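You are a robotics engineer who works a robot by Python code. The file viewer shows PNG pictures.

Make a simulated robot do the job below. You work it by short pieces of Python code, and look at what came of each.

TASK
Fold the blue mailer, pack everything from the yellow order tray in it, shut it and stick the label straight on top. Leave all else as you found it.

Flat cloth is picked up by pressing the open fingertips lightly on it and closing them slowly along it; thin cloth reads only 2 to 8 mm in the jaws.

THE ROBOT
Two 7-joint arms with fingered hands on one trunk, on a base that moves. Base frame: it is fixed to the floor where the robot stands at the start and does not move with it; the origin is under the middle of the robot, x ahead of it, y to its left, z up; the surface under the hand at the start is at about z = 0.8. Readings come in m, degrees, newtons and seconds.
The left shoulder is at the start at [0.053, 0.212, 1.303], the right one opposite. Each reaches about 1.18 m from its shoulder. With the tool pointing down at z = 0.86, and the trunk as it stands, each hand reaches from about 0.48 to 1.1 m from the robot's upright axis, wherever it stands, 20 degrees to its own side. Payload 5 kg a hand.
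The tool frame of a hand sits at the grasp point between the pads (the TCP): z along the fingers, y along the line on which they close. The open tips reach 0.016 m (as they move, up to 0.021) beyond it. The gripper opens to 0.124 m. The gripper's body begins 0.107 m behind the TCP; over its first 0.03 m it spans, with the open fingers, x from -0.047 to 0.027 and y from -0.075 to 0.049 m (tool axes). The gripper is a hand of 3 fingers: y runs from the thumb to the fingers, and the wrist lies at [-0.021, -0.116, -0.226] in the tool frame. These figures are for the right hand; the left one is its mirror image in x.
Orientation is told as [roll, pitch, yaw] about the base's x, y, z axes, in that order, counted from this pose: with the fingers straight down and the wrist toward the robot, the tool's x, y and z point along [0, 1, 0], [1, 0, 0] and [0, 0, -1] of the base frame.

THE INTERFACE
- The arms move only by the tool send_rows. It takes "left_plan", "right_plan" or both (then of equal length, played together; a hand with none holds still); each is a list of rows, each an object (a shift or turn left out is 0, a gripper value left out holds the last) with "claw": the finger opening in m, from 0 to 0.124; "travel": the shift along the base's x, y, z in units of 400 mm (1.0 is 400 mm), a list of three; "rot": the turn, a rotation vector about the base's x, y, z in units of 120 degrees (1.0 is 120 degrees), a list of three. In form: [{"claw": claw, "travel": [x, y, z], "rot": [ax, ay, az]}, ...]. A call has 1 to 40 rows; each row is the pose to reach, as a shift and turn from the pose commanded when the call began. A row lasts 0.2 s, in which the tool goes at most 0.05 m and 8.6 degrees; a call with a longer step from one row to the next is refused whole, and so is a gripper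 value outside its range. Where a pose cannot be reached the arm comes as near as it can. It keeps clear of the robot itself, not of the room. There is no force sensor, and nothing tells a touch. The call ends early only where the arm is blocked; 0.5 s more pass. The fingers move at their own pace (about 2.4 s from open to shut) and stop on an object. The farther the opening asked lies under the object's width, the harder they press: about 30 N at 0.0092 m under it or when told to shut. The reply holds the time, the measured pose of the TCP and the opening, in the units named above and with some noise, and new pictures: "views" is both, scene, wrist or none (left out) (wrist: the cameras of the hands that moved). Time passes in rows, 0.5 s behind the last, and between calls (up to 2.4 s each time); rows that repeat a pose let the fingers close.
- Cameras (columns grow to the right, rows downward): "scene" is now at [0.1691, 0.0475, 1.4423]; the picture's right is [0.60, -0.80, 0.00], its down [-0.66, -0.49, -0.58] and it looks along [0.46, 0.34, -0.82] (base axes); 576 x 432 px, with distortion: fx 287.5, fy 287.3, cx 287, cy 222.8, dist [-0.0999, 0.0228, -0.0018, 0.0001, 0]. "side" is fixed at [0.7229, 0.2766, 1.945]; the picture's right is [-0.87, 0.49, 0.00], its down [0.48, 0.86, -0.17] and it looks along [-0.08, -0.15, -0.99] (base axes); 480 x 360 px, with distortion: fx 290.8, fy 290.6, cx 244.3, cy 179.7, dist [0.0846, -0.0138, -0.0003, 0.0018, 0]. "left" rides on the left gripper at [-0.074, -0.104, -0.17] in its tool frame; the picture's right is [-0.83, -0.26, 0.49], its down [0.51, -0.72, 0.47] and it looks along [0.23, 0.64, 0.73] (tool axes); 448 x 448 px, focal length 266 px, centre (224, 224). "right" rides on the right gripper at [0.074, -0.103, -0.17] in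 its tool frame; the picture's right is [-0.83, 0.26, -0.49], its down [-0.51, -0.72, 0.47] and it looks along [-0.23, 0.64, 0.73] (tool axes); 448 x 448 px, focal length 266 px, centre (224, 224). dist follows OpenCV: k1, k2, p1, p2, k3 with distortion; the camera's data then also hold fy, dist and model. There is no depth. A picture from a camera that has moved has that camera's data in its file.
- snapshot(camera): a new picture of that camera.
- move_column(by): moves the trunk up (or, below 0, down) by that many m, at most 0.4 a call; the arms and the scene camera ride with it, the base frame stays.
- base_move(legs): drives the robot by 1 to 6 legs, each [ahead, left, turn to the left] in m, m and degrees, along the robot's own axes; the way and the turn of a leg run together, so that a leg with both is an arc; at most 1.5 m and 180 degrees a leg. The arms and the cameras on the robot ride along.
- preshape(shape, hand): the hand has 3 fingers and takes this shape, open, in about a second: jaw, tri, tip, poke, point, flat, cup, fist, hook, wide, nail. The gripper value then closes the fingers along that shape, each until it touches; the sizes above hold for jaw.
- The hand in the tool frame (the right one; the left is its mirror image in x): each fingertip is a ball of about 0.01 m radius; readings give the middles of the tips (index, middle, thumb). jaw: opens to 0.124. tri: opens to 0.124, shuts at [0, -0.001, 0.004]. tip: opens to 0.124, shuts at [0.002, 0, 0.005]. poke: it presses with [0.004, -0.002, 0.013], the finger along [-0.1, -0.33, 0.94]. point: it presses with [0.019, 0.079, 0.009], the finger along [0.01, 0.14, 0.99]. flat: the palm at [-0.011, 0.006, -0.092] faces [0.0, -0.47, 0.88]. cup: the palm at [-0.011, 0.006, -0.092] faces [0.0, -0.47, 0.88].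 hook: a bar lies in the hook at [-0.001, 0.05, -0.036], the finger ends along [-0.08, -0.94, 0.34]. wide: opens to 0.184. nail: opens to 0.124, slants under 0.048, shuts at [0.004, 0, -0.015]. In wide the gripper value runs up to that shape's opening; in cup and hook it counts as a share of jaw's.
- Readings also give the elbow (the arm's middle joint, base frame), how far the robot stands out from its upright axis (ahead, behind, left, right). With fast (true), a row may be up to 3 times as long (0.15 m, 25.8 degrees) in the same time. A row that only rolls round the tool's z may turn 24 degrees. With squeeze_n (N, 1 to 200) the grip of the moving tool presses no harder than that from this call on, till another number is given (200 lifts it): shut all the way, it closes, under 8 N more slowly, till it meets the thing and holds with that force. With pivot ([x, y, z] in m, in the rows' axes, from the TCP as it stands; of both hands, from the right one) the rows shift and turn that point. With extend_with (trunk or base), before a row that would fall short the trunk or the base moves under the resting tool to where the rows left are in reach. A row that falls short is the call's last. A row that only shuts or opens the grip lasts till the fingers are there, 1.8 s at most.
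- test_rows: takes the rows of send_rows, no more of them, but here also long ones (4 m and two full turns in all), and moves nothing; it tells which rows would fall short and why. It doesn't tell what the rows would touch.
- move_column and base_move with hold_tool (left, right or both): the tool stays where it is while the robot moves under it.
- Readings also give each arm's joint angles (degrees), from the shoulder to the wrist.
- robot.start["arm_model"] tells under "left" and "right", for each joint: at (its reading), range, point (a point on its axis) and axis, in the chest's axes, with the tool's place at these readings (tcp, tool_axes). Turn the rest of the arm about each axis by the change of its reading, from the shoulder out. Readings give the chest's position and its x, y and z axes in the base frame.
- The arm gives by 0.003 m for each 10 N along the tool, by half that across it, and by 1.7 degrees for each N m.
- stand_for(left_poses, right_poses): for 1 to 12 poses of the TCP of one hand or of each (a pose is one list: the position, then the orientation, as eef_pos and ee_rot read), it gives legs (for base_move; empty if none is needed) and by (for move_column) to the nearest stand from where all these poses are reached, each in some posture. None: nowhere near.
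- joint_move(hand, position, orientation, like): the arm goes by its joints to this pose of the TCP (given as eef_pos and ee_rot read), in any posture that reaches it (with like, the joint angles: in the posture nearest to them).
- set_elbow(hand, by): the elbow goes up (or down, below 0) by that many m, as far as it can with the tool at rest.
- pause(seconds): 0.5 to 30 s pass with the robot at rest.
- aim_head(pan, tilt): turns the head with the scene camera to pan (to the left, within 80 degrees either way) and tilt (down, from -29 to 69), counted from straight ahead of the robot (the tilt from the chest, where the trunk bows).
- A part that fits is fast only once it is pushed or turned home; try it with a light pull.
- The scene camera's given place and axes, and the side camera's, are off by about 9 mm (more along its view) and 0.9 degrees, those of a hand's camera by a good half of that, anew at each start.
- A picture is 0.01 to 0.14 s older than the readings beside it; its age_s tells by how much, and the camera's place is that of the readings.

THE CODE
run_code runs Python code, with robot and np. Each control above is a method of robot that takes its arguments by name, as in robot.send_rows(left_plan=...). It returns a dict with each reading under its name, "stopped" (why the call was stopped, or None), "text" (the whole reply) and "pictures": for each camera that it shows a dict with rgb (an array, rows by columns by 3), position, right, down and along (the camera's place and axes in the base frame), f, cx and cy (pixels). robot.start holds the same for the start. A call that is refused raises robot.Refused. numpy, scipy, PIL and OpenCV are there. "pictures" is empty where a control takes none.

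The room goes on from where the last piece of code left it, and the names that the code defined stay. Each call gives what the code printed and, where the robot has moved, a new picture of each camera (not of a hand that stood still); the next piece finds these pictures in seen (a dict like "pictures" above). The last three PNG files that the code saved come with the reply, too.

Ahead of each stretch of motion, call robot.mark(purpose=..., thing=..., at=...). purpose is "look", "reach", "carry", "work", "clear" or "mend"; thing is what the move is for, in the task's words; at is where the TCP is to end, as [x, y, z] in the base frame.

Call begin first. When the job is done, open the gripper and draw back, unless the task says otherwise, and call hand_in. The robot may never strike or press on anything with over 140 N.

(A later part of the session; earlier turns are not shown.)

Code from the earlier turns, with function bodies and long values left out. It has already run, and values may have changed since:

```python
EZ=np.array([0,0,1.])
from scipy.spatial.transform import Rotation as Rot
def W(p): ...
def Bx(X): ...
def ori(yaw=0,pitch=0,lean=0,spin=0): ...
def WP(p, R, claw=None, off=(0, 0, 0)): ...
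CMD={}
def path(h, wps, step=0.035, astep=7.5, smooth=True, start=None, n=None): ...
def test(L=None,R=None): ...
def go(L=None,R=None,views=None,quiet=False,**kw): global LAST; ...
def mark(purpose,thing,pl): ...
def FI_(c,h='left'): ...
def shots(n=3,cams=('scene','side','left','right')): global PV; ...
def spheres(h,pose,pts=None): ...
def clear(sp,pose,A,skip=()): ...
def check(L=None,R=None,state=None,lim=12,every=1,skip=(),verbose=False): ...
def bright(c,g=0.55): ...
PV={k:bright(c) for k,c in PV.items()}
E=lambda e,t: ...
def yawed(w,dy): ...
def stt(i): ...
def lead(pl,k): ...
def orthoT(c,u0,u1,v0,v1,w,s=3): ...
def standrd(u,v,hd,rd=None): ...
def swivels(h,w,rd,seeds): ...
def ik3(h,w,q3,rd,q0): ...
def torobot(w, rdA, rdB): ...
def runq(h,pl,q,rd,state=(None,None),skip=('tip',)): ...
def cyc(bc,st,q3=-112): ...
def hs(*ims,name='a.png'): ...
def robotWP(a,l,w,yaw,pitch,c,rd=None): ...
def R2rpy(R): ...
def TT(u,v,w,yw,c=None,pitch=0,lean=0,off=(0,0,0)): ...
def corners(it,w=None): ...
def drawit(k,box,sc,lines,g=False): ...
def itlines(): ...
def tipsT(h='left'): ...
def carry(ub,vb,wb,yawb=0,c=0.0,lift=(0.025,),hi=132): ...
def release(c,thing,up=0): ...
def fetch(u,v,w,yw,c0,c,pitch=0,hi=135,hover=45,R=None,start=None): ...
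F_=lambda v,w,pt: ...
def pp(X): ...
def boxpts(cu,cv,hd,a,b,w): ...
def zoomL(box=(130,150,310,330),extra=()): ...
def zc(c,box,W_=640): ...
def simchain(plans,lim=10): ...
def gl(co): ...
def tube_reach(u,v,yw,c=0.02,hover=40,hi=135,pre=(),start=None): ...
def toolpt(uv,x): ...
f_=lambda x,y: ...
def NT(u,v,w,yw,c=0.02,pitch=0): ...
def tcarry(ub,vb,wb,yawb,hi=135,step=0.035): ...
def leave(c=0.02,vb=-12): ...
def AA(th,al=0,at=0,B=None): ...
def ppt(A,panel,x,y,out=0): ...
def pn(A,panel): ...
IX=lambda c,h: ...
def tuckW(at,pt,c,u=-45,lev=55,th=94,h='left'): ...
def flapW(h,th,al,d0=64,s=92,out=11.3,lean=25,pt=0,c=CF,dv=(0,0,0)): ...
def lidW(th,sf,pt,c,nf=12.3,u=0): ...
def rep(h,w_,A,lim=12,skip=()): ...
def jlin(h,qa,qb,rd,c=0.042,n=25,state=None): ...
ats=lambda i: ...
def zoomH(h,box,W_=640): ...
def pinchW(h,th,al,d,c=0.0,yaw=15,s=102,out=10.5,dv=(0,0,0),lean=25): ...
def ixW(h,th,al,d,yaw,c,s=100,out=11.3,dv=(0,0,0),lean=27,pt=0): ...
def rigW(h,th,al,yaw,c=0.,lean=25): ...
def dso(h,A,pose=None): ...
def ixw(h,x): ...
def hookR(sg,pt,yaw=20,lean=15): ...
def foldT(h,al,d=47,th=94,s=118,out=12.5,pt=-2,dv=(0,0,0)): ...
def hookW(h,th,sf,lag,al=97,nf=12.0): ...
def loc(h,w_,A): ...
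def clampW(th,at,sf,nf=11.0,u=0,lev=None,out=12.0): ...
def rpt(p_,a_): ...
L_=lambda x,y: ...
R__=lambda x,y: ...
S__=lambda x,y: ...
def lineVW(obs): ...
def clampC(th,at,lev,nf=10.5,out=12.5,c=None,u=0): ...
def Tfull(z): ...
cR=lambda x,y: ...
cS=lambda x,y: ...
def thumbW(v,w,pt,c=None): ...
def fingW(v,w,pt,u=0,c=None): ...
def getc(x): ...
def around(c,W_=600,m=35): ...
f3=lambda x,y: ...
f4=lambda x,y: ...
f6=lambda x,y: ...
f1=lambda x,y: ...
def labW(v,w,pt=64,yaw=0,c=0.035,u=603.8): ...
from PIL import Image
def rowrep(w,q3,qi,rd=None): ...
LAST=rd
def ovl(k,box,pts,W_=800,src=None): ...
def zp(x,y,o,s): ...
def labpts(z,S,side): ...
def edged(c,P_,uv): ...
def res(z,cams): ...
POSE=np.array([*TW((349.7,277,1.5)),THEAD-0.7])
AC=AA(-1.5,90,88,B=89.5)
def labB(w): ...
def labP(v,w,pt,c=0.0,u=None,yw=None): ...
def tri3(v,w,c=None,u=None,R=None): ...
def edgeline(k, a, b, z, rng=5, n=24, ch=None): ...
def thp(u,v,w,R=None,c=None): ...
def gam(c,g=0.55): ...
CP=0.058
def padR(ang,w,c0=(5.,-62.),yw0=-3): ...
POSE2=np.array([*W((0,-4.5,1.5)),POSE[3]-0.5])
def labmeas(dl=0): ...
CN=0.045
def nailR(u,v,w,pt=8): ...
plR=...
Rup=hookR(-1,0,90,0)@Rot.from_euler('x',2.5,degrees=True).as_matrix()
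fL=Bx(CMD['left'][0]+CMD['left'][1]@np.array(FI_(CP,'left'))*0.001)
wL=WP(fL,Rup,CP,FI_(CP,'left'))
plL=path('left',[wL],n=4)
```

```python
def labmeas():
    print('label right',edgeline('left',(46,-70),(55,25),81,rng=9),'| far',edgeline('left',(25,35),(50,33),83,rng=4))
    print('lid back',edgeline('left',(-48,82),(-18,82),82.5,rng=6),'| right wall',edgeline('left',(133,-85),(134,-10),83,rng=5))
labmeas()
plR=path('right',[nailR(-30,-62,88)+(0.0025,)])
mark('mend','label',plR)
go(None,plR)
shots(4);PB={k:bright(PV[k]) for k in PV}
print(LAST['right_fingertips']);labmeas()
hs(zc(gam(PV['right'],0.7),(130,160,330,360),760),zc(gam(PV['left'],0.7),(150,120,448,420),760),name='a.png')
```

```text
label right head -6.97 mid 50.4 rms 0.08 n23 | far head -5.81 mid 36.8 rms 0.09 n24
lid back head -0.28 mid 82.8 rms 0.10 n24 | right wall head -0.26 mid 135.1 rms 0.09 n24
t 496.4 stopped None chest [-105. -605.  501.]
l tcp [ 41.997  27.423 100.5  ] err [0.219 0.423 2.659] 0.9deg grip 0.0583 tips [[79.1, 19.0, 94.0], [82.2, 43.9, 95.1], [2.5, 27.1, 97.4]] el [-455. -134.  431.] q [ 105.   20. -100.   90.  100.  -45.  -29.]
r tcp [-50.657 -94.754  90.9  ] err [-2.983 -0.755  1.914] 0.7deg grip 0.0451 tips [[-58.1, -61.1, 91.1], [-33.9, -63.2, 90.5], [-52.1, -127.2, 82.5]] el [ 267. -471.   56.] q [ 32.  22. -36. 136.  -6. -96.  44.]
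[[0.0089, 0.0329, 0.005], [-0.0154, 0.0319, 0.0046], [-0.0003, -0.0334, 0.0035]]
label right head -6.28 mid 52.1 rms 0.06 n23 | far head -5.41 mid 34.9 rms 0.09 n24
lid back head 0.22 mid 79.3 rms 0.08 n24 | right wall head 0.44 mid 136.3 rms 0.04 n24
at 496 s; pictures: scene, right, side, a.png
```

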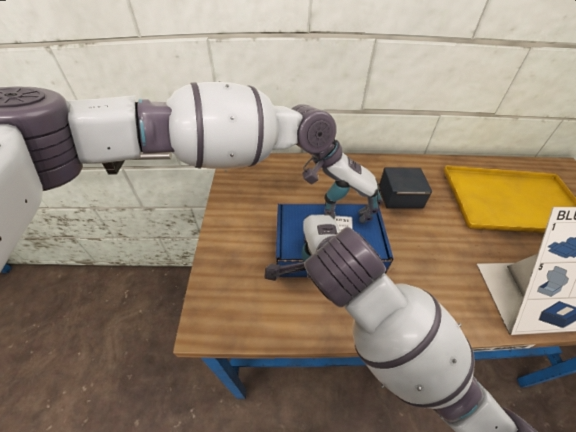

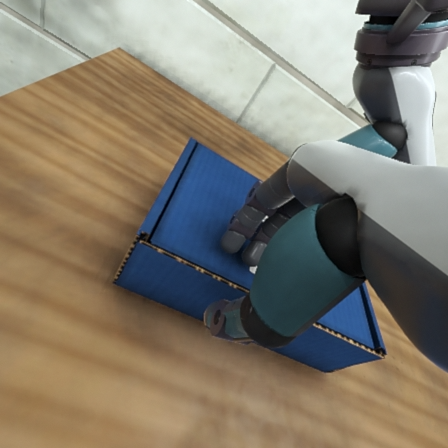

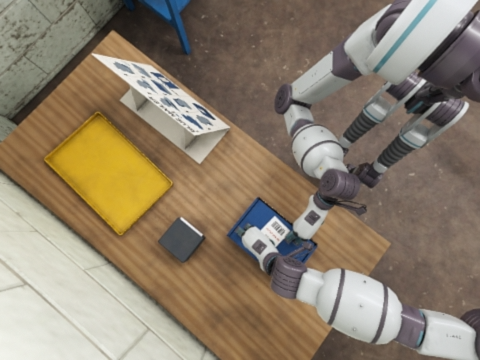

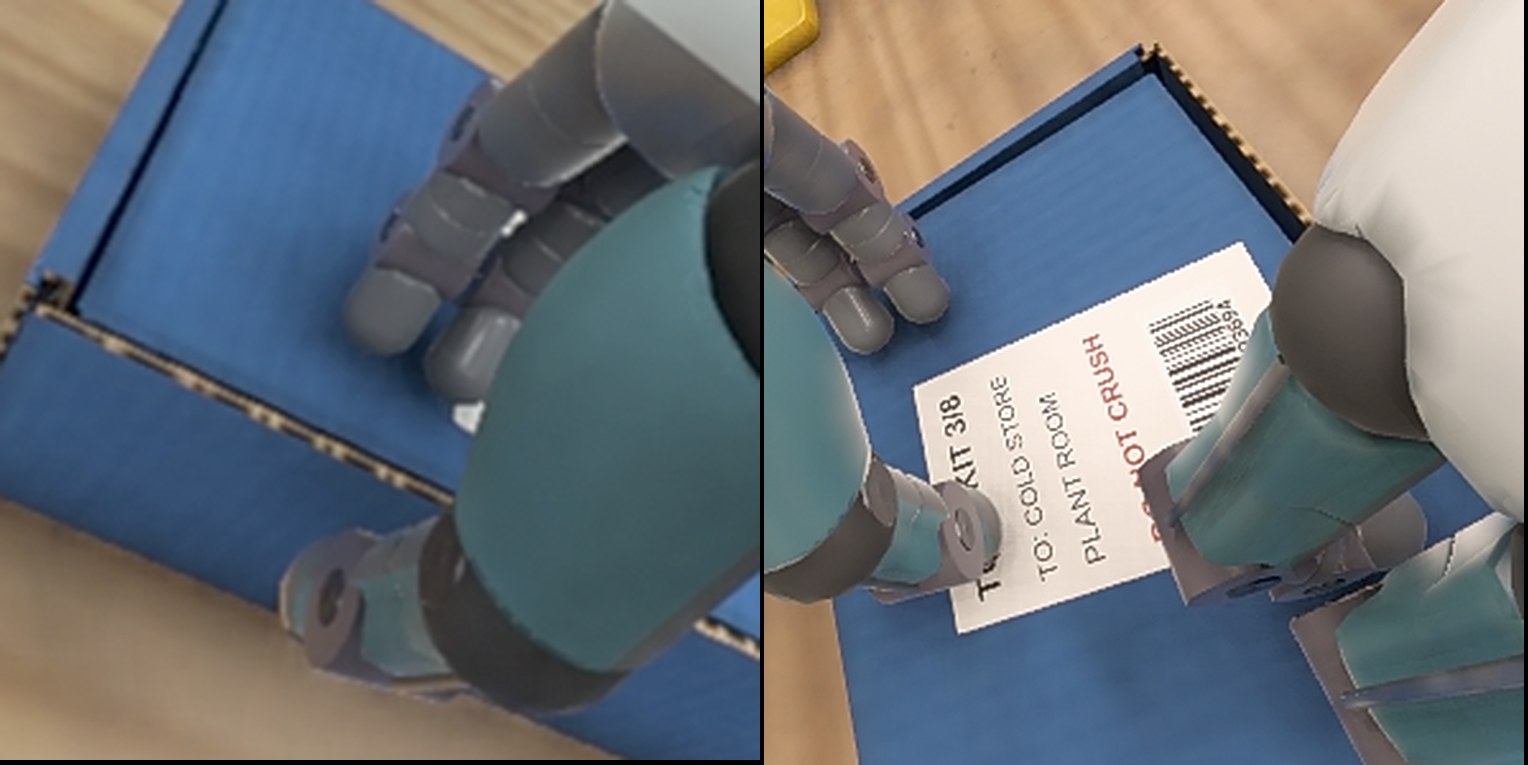

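```python
POSE3=np.array([*W((2,-5,1.5)),POSE[3]+0.2])
plR=path('right',[nailR(-35,-63,103)+(0.008,),nailR(20,-66,128,16)+(0.025,),WP((130,-88,150),ori(yaw=-3,pitch=30),0.085)+(0.033,),WP((200,-92,175),ori(yaw=-3,pitch=38),0.124)+(0.025,)])
CL=0.026
RD3=hookR(-1,0,96,0)@Rot.from_euler('x',-1.5,degrees=True).as_matrix()
def dab(s,w):
    t=np.radians(-5.8);return tri3(-17.5+s*np.cos(t),w,c=CL,u=13.5-s*np.sin(t),R=RD3)
def ztop(s): return 93.8+(s+0)*0.026     # tip centre height at first touch
plL=[CMD['left']]*2+path('left',[(CMD['left'][0]+EZ*0.010,CMD['left'][1],0.05,0.006),dab(40,107)+(0.010,),dab(38,ztop(38)+3)+(0.005,),dab(38,ztop(38)-4)+(0.0035,)])
print(len(plL),len(plR));check(plL,plR,state=(POSE3,AC),lim=4,verbose=5)
for s in (38,0,-38):
    n_,X_,r_=spheres('left',dab(s,ztop(s)-4));print([(a,Bx(x).round(1).tolist()) for a,x in zip(n_,X_) if 'tip' in a])
print(runq('right',plR,np.array(LAST['right_joint angles']),LAST,(POSE3,AC))[1])
t=test(plL,plR)
```

```text
11 12
0  l q[ 105   20 -101   89  100  -45  -28] el[-106  149  432] r q[ 33  22 -36 136  -6 -97  44] el[ 606 -191   56] l:mdtip-lid -1
1  l:mdtip-lid -1
5  l q[104  24 -98  91 104 -47 -37] el[-134  138  423] r q[ 23  36 -26 144  -7 -82  48] el[ 720 -264  100]
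6  r IKERR 0.003 q[ 20.  42. -22. 144.  -7. -75.  50.] HANDS ixpip-ixtip 32
7  r IKERR 0.004 q[ 15.  46. -18. 144.  -8. -69.  54.]
8  r IKERR 0.004 q[ 11.  50. -15. 144. -10. -64.  58.]
9  r IKERR 0.004 q[  7.  54. -12. 144. -11. -60.  62.] l:mdtip-lid 1
10  l q[102  24 -97  91 105 -46 -41] el[-139  134  410] r IKERR 0.003 q[  3.  56.  -8. 144. -13. -57.  65.] l:mdtip-lid -2
11  l q[102  24 -97  91 105 -46 -41] el[-139  134  410] r IKERR 0.003 q[ -1.  57.  -4. 144. -16. -54.  68.] l:mdtip-lid -2
[('ixtip', [38.9, 5.5, 90.6]), ('mdtip', [41.5, 30.3, 90.6]), ('thtip', [-6.4, 19.3, 91.4])]
[('ixtip', [35.1, -32.3, 89.6]), ('mdtip', [37.7, -7.5, 89.6]), ('thtip', [-10.3, -18.5, 90.4])]
[('ixtip', [31.2, -70.1, 88.6]), ('mdtip', [33.9, -45.3, 88.6]), ('thtip', [-14.1, -56.3, 89.4])]
margin 0(j4) |q6|min 53 el_w 55..241 {'lid': (20, 'mddip'), 'tuck': (35, 'mddip')} ERR 0.004
right hand would fall short: row 7, 8, 9, 10, 11, 12 (row 7: joint 4 at its end (1 is at the shoulder); short by 0.035 m and 3.0 degrees; the last pose is in reach with the trunk moved by 0.05 m; with extend_with the robot looks for a place from which the rows are in reach)
left fingertips at the last pose, as now bent (base frame): [[0.689, 0.309, 0.891], [0.713, 0.314, 0.891], [0.676, 0.387, 0.89]]
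right fingertips at the last pose, as now bent (base frame): [[0.676, 0.156, 0.991], [0.683, 0.133, 0.991], [0.629, 0.131, 0.953]]
at 496 s; pictures: scene, side
```

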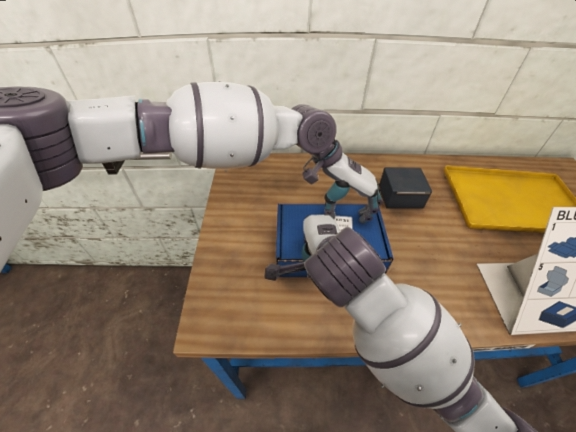

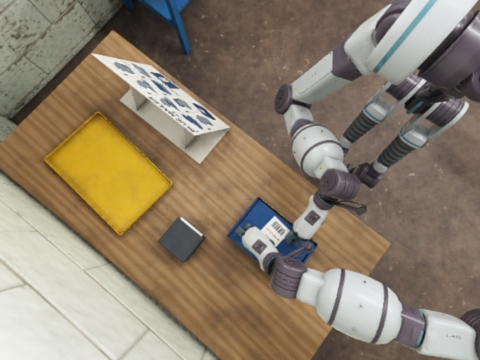

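```python
def fR(u,v,w,pt,c): return WP((u,v,w),ori(yaw=-3,pitch=pt,lean=0),c,(-16,c*500+10,5))
plR=path('right',[nailR(-35,-63,102,9)+(0.008,),fR(15,-66,116,27,0.062)+(0.02,),fR(110,-66,128,44,0.085)+(0.03,),fR(215,-45,185,50,0.115)+(0.03,)])
plL=[CMD['left']]*3+path('left',[(CMD['left'][0]+EZ*0.010,CMD['left'][1],0.05,0.006),dab(41,107)+(0.010,),dab(39,ztop(38)+3)+(0.005,),dab(39,ztop(38)-4)+(0.0035,)])
print(len(plL),len(plR));check(plL,plR,state=(POSE3,AC),lim=7,verbose=5)
s=runq('right',plR,np.array(LAST['right_joint angles']),LAST,(POSE3,AC))[1];print(s)
t=test(plL,plR)
```

```text
12 12
0  l q[ 105   20 -101   89  100  -45  -28] el[-106  149  432] r q[ 33  22 -36 136  -6 -97  45] el[ 606 -191   56] l:mdtip-lid -1
1  l:mdtip-lid -1
2  l:mdtip-lid -1
3  l:mdtip-lid 6
5  l q[105  22 -99  90 102 -46 -33] el[-120  144  430] r q[ 16  38 -35 141 -31 -69  59] el[ 726 -315  102]
9  l:mdtip-lid 5
10  l q[102  24 -97  91 105 -47 -41] el[-139  135  411] r q[ -2  53 -17 138 -48 -50  86] el[ 827 -392  211] l:mdtip-lid 1
11  l q[102  24 -97  91 105 -47 -41] el[-138  135  410] r q[ -4  56 -13 138 -48 -48  90] el[ 843 -395  235] l:mdtip-lid -2
margin 3(j4) |q6|min 48 el_w 55..234 {'lid': (23, 'mddip'), 'tuck': (37, 'mddip')} 
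every row is in reach
left fingertips at the last pose, as now bent (base frame): [[0.69, 0.31, 0.891], [0.714, 0.314, 0.891], [0.677, 0.387, 0.89]]
right fingertips at the last pose, as now bent (base frame): [[0.671, 0.158, 0.958], [0.679, 0.135, 0.958], [0.633, 0.136, 0.91]]
at 496 s; pictures: scene, side
```

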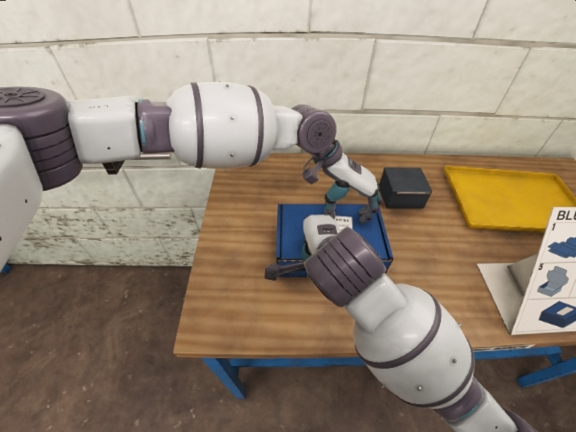

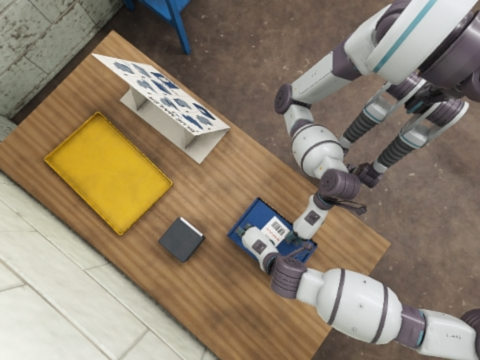

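```python
mark('work','label',plL)
go(plL,plR)
shots(3);PB={k:bright(PV[k]) for k in PV}
hs(zc(gam(PV['right'],0.7),(0,130,260,390),760),zc(gam(PV['left'],0.7),(150,120,448,420),760),name='a.png')
```

```text
t 499.4 stopped None chest [-104. -606.  502.]
l tcp [16.91  18.427 98.7  ] err [-0.061  0.597  3.913] 0.3deg grip 0.0263 tips [[39.7, 6.9, 94.2], [41.7, 31.2, 94.4], [-5.3, 20.9, 95.4]] el [-486. -148.  408.] q [101.  24. -97.  91. 104. -47. -40.]
r tcp [193.973 -90.921 139.1  ] err [-2.578  0.395  2.594] 0.2deg grip 0.109 tips [[188.8, -46.0, 184.6], [212.8, -47.2, 185.3], [191.4, -129.6, 86.7]] el [ 507. -656.  241.] q [ -4.  57. -14. 138. -48. -49.  90.]
at 499 s; pictures: scene, right, left, side, a.png
```

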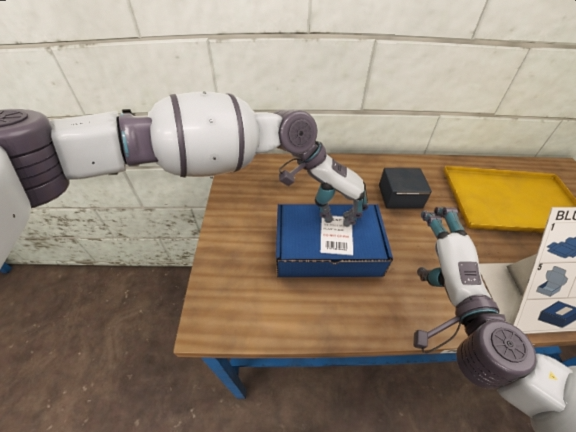

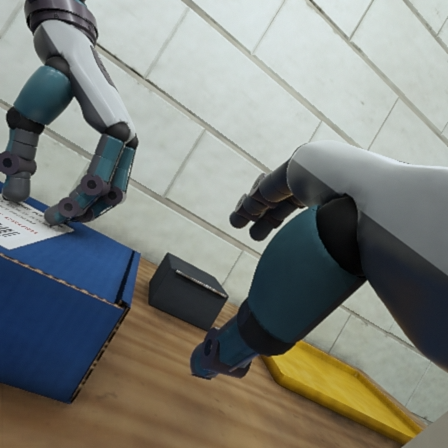

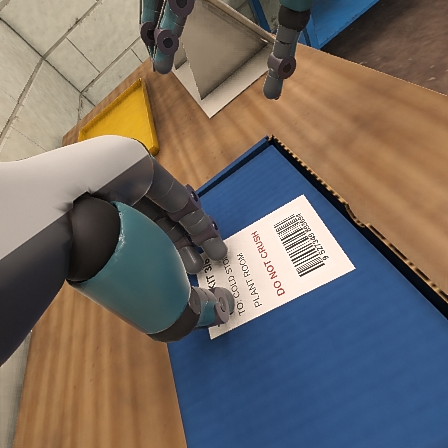

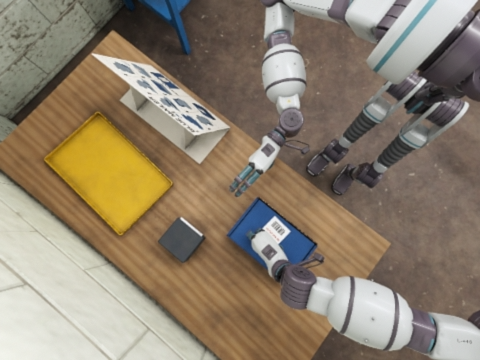

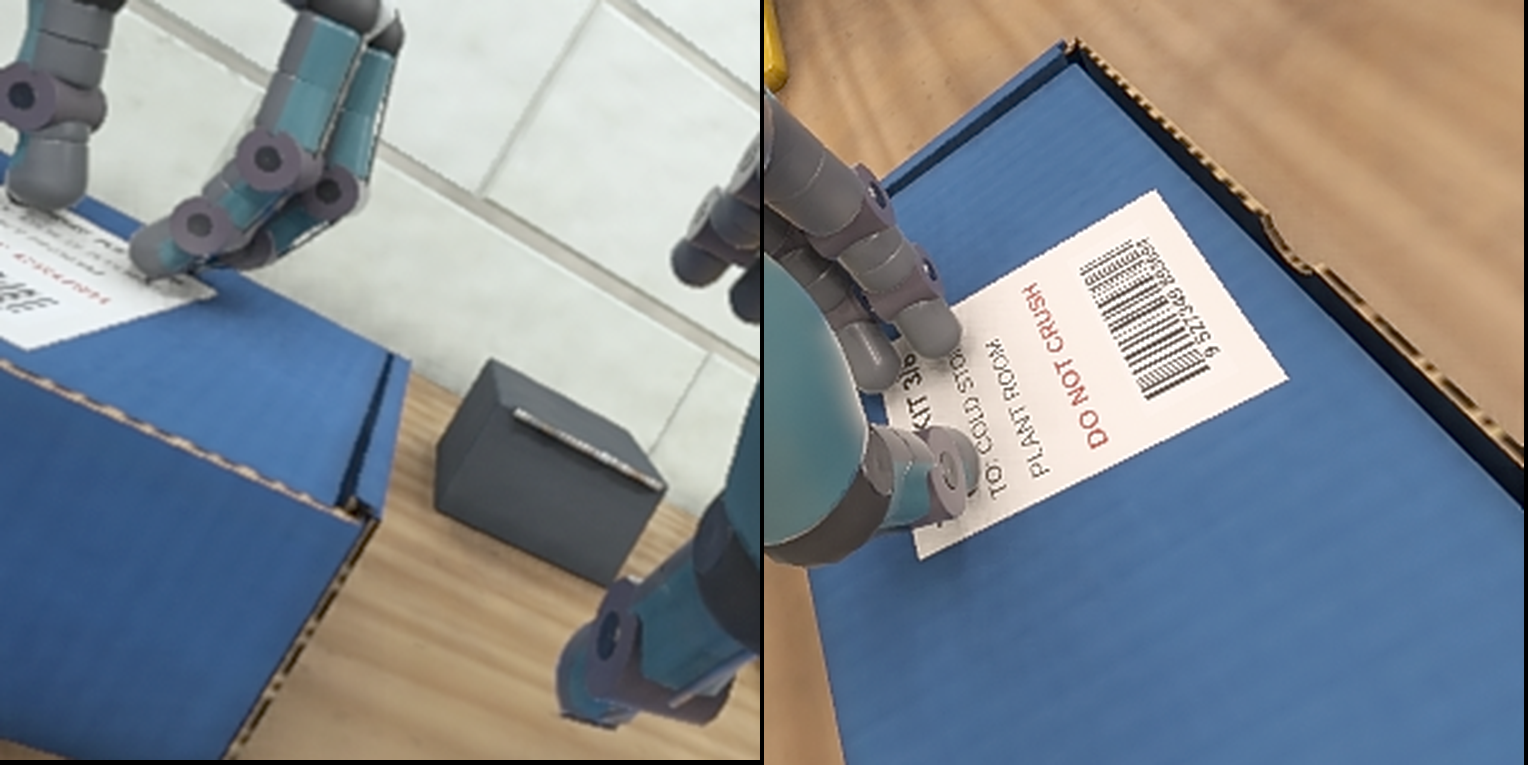

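```python
for s0,s in ((39,0),(0,-37)):
    plL=path('left',[dab(s0-2,ztop(s0)+6)+(0.009,),dab((s0+s)/2,ztop(s)+11)+(0.018,),dab(s+1,ztop(s)+4)+(0.015,),dab(s,ztop(s)-4.5)+(0.004,)])
    check(plL,None,state=(POSE3,AC),lim=-4)
    mark('work','label',plL)
    go(plL,None)
shots(3);PB={k:bright(PV[k]) for k in PV}
hs(zc(gam(PV['right'],0.7),(0,130,260,390),760),zc(gam(PV['left'],0.7),(100,120,448,448),760),name='a.png')
```

```text
t 501.0 stopped None chest [-104. -606.  502.]
l tcp [ 12.598 -20.681  98.2  ] err [-0.432  0.289  4.901] 0.4deg grip 0.0262 tips [[35.3, -32.2, 93.7], [37.4, -7.9, 93.7], [-11.6, -17.6, 94.0]] el [-500. -156.  415.] q [102.  26. -98.  97. 101. -45. -35.]
r tcp [193.734 -91.257 139.2  ] err [-2.816  0.059  2.694] 0.1deg grip 0.116 tips [[187.4, -44.2, 187.2], [212.5, -45.3, 187.4], [190.6, -131.8, 84.4]] el [ 506. -658.  238.] q [ -4.  57. -14. 138. -48. -49.  90.]
t 502.5 stopped None chest [-104. -606.  501.]
l tcp [  9.377 -56.994  95.9  ] err [0.086 0.786 3.563] 0.3deg grip 0.0266 tips [[32.1, -68.5, 91.4], [34.2, -44.2, 91.5], [-15.1, -54.0, 91.3]] el [-514. -159.  423.] q [ 104.   28. -101.  103.   97.  -42.  -29.]
r tcp [193.807 -91.071 139.3  ] err [-2.744  0.245  2.794] 0.1deg grip 0.116 tips [[187.4, -44.0, 187.3], [212.6, -45.1, 187.5], [190.7, -131.6, 84.5]] el [ 506. -658.  238.] q [ -3.  57. -14. 138. -48. -49.  90.]
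at 503 s; pictures: scene, right, left, side, a.png
```

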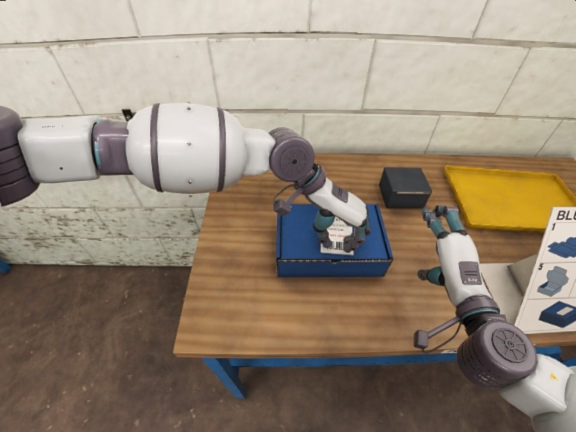

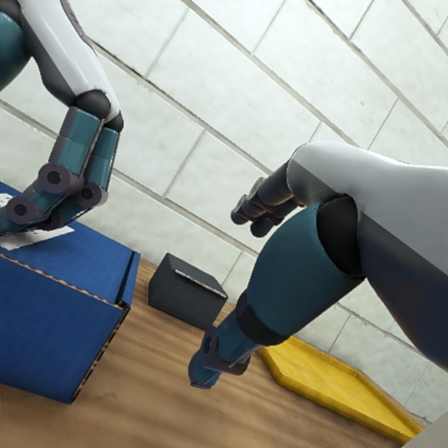

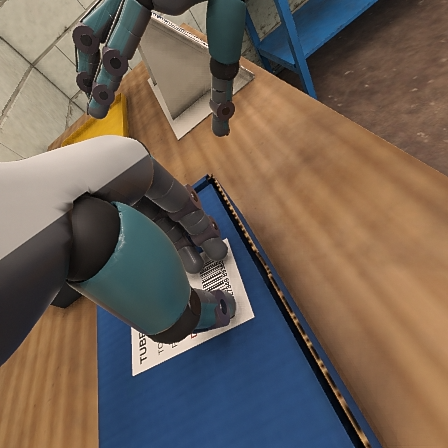

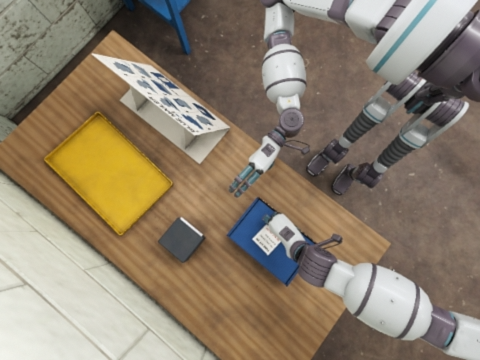

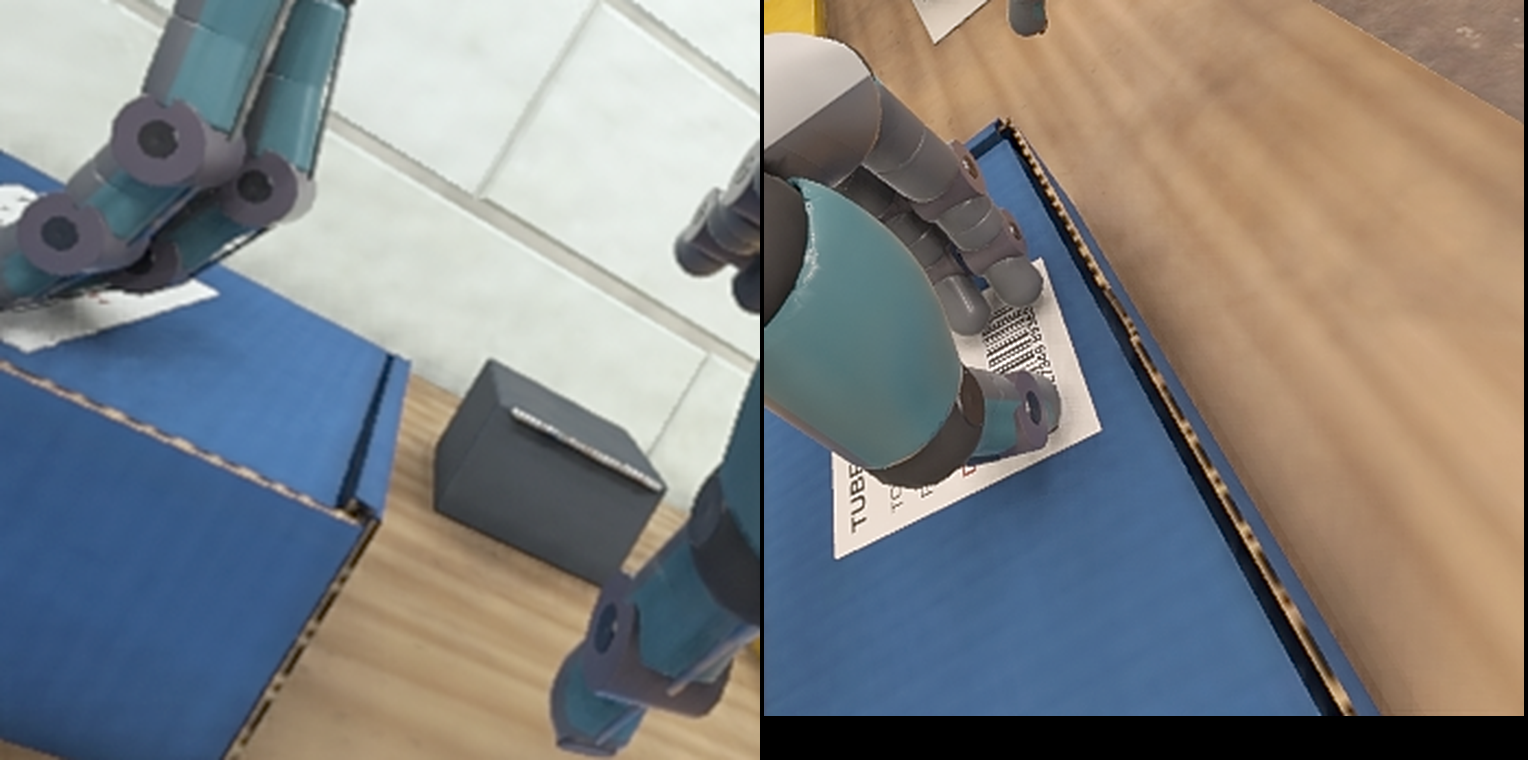

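```python
plL=path('left',[dab(-37,112)+(0.012,),WP((-60,-45,180),hookR(-1,0,88,0),0.08)+(0.03,),WP((-175,-30,240),hookR(-1,0,75,0),0.124)+(0.035,)])
plR=path('right',[WP((240,-45,210),ori(yaw=-3,pitch=50),0.124)],n=5)
print(len(plL),len(plR));check(plL,plR,state=(POSE3,AC),lim=25,verbose=5)
print(runq('right',plR,np.array(LAST['right_joint angles']),LAST,(POSE3,AC))[1])
t=test(plL,plR)
if 'every row' in t['text']:
    mark('clear','blue mailer',plL)
    go(plL,plR)
    shots(6);PB={k:bright(PV[k]) for k in PV}
    I1=orthoT(PV['scene'],195,505,160,390,81,2.5);I2=orthoT(PV['side'],195,505,160,390,81,2.5)
    hs(np.array(I1),np.array(I2),name='a.png')
    hs(zc(gam(PV['scene'],0.8),(160,120,576,380),900),zc(gam(PV['left'],0.7),(100,100,448,448),600),name='b.png')
```

```text
12 5
0  l q[ 104   28 -101  104   98  -43  -29] el[-171  122  425] r q[ -3  59 -12 138 -45 -49  90] el[ 857 -381  250] l:ixtip-F 18 l:mdtip-lid 9 l:ixtip-tuck 17
1  l:mdtip-lid 21
5  l q[ 109   34 -100  109   98  -44  -22] el[-212  106  466] r q[ -1  67  -6 138 -34 -50  91] el[ 890 -346  306]
10  l q[115  47 -99 115  98 -47 -16] el[-302   39  505] r q[ -1  67  -6 138 -34 -50  91] el[ 890 -346  306]
11  l q[116  51 -98 116  99 -48 -15] el[-323   18  510] r q[ -1  67  -6 138 -34 -50  91] el[ 890 -346  306]
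margin 5(j4) |q6|min 49 el_w 249..306 {} 
every row is in reach
left fingertips at the last pose, as now bent (base frame): [[0.58, 0.486, 1.035], [0.599, 0.5, 1.035], [0.559, 0.529, 1.037]]
right fingertips at the last pose, as now bent (base frame): [[0.752, 0.141, 1.059], [0.759, 0.118, 1.059], [0.671, 0.106, 0.956]]
t 506.1 stopped None chest [-103. -604.  502.]
l tcp [-174.528  -30.1    238.7  ] err [ 0.472 -0.1   -1.3  ] 0.2deg grip 0.1183 tips [[-105.6, -20.0, 233.6], [-108.8, 5.2, 233.8], [-243.5, -49.0, 236.9]] el [-669. -267.  508.] q [116.  51. -98. 116.  99. -48. -15.]
r tcp [238.601 -45.325 209.4  ] err [-1.399 -0.325 -0.6  ] 0.2deg grip 0.1206 tips [[233.1, 4.1, 262.0], [256.7, 3.8, 260.5], [236.1, -90.7, 151.6]] el [ 549. -616.  307.] q [ -1.  67.  -6. 139. -34. -50.  91.]
at 506 s; pictures: scene, right, left, side, a.png, b.png
```

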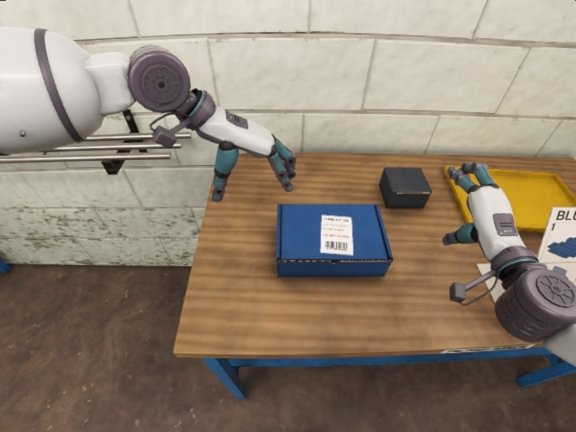

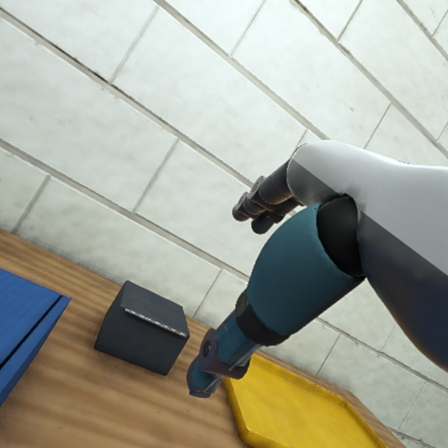

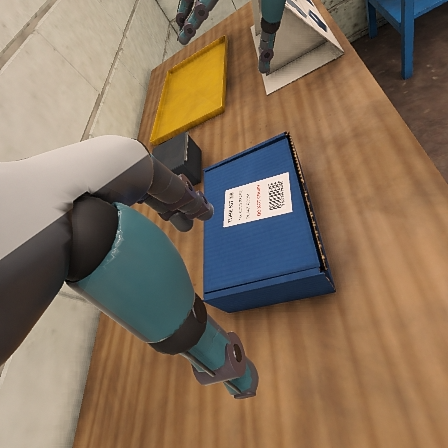

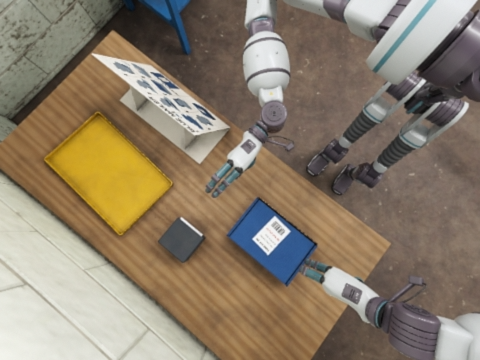

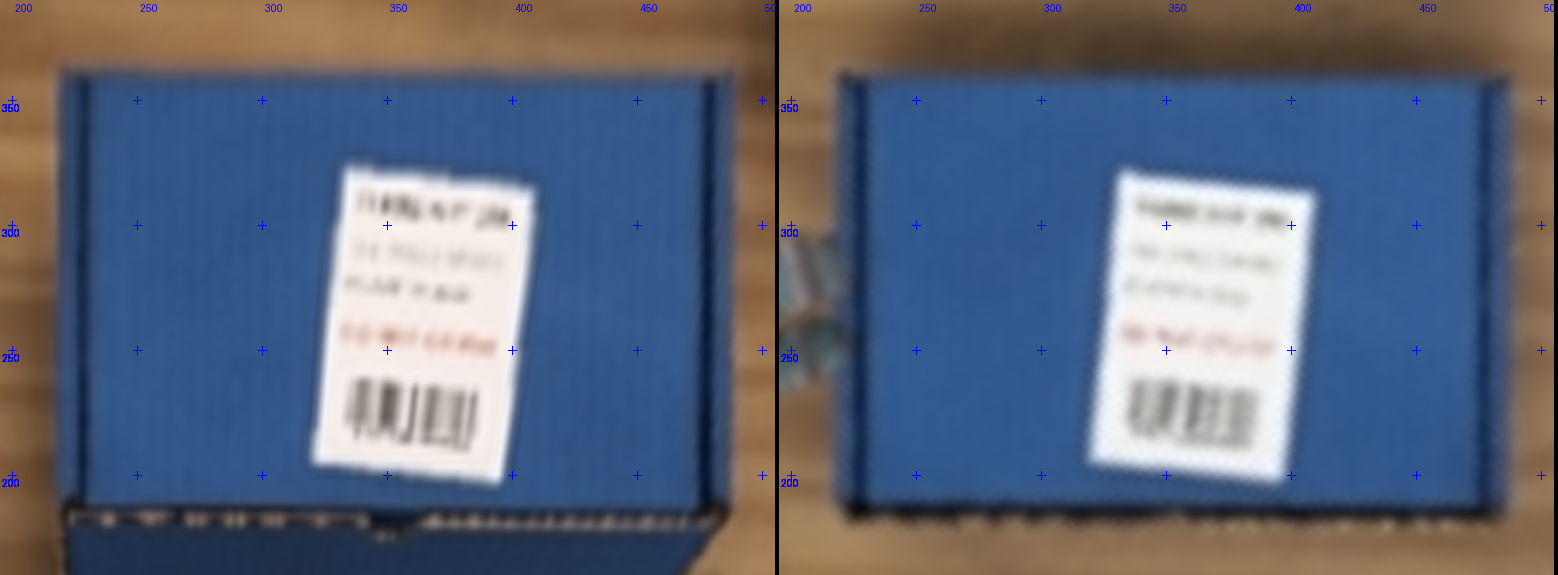

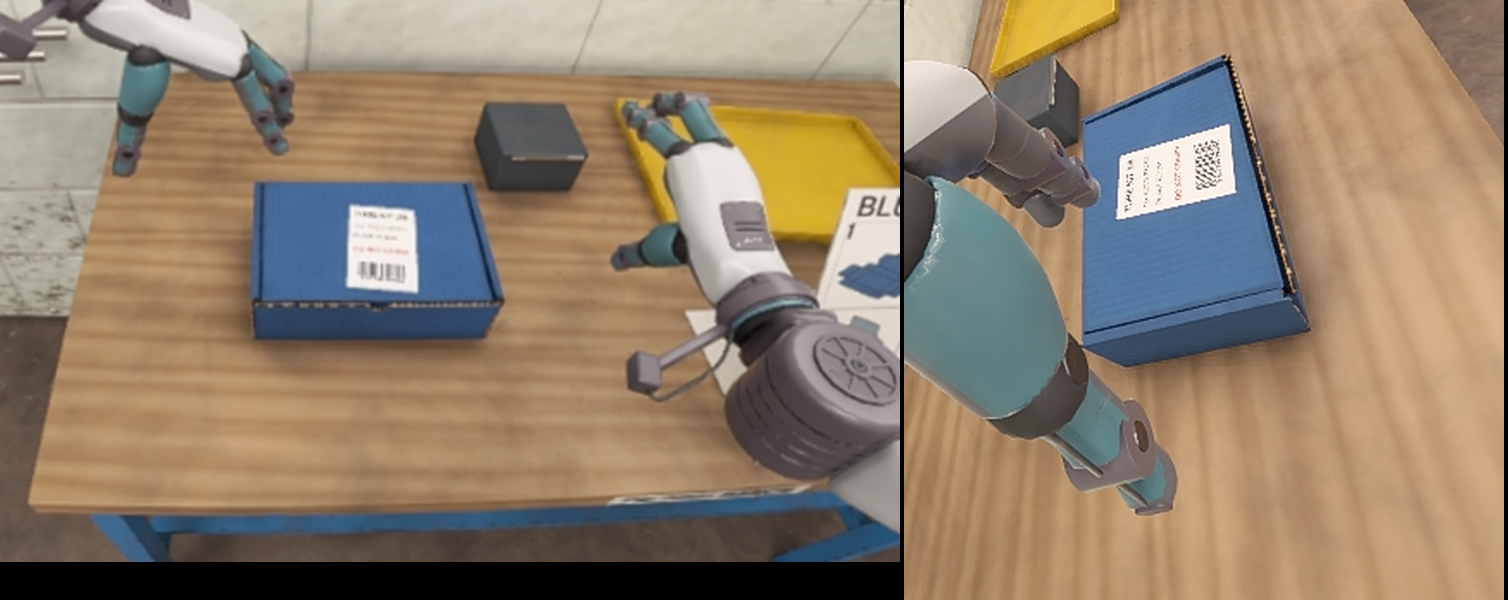

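```python
for k,r_ in (('side',2.5),('scene',2.5),('left',4)):
    print(k,'label left',edgeline(k,(-29,-62),(-19.5,32),81.5,rng=r_),'| right',edgeline(k,(47,-70),(56.5,24),81.5,rng=r_),'| box back',edgeline(k,(-100,83),(-20 if k=='left' else 110,83),82.5,rng=r_))
a=robot.start['pictures']['side']['rgb'];b=np.clip(PV['side']['rgb'],0,255).astype(np.uint8)
hs(np.array(Image.fromarray(a).resize((780,585),Image.LANCZOS)),np.array(Image.fromarray(b).resize((780,585),Image.LANCZOS)),name='a.png')
```

```text
side label left head -5.17 mid -24.5 rms 0.19 n21 | right head -5.70 mid 53.5 rms 0.07 n21 | box back head 1.69 mid 85.9 rms 0.65 n20
scene label left head -5.22 mid -23.5 rms 0.44 n24 | right head -5.88 mid 52.9 rms 0.23 n20 | box back head 0.32 mid 83.1 rms 0.25 n24
left label left head -6.49 mid -23.3 rms 0.16 n23 | right head -7.01 mid 53.3 rms 0.10 n22 | box back head 0.09 mid 81.4 rms 0.13 n22
at 506 s; pictures: a.png
```

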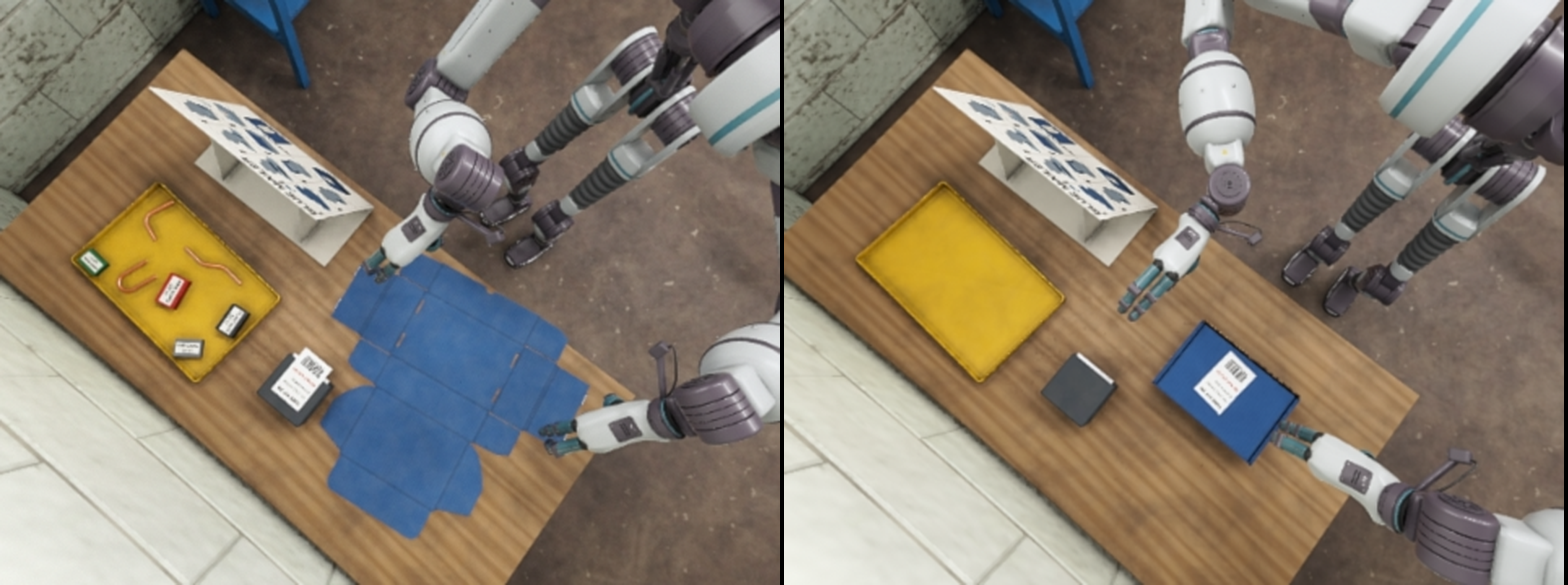

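Request:
hand_in()

```text
Handed in.
```

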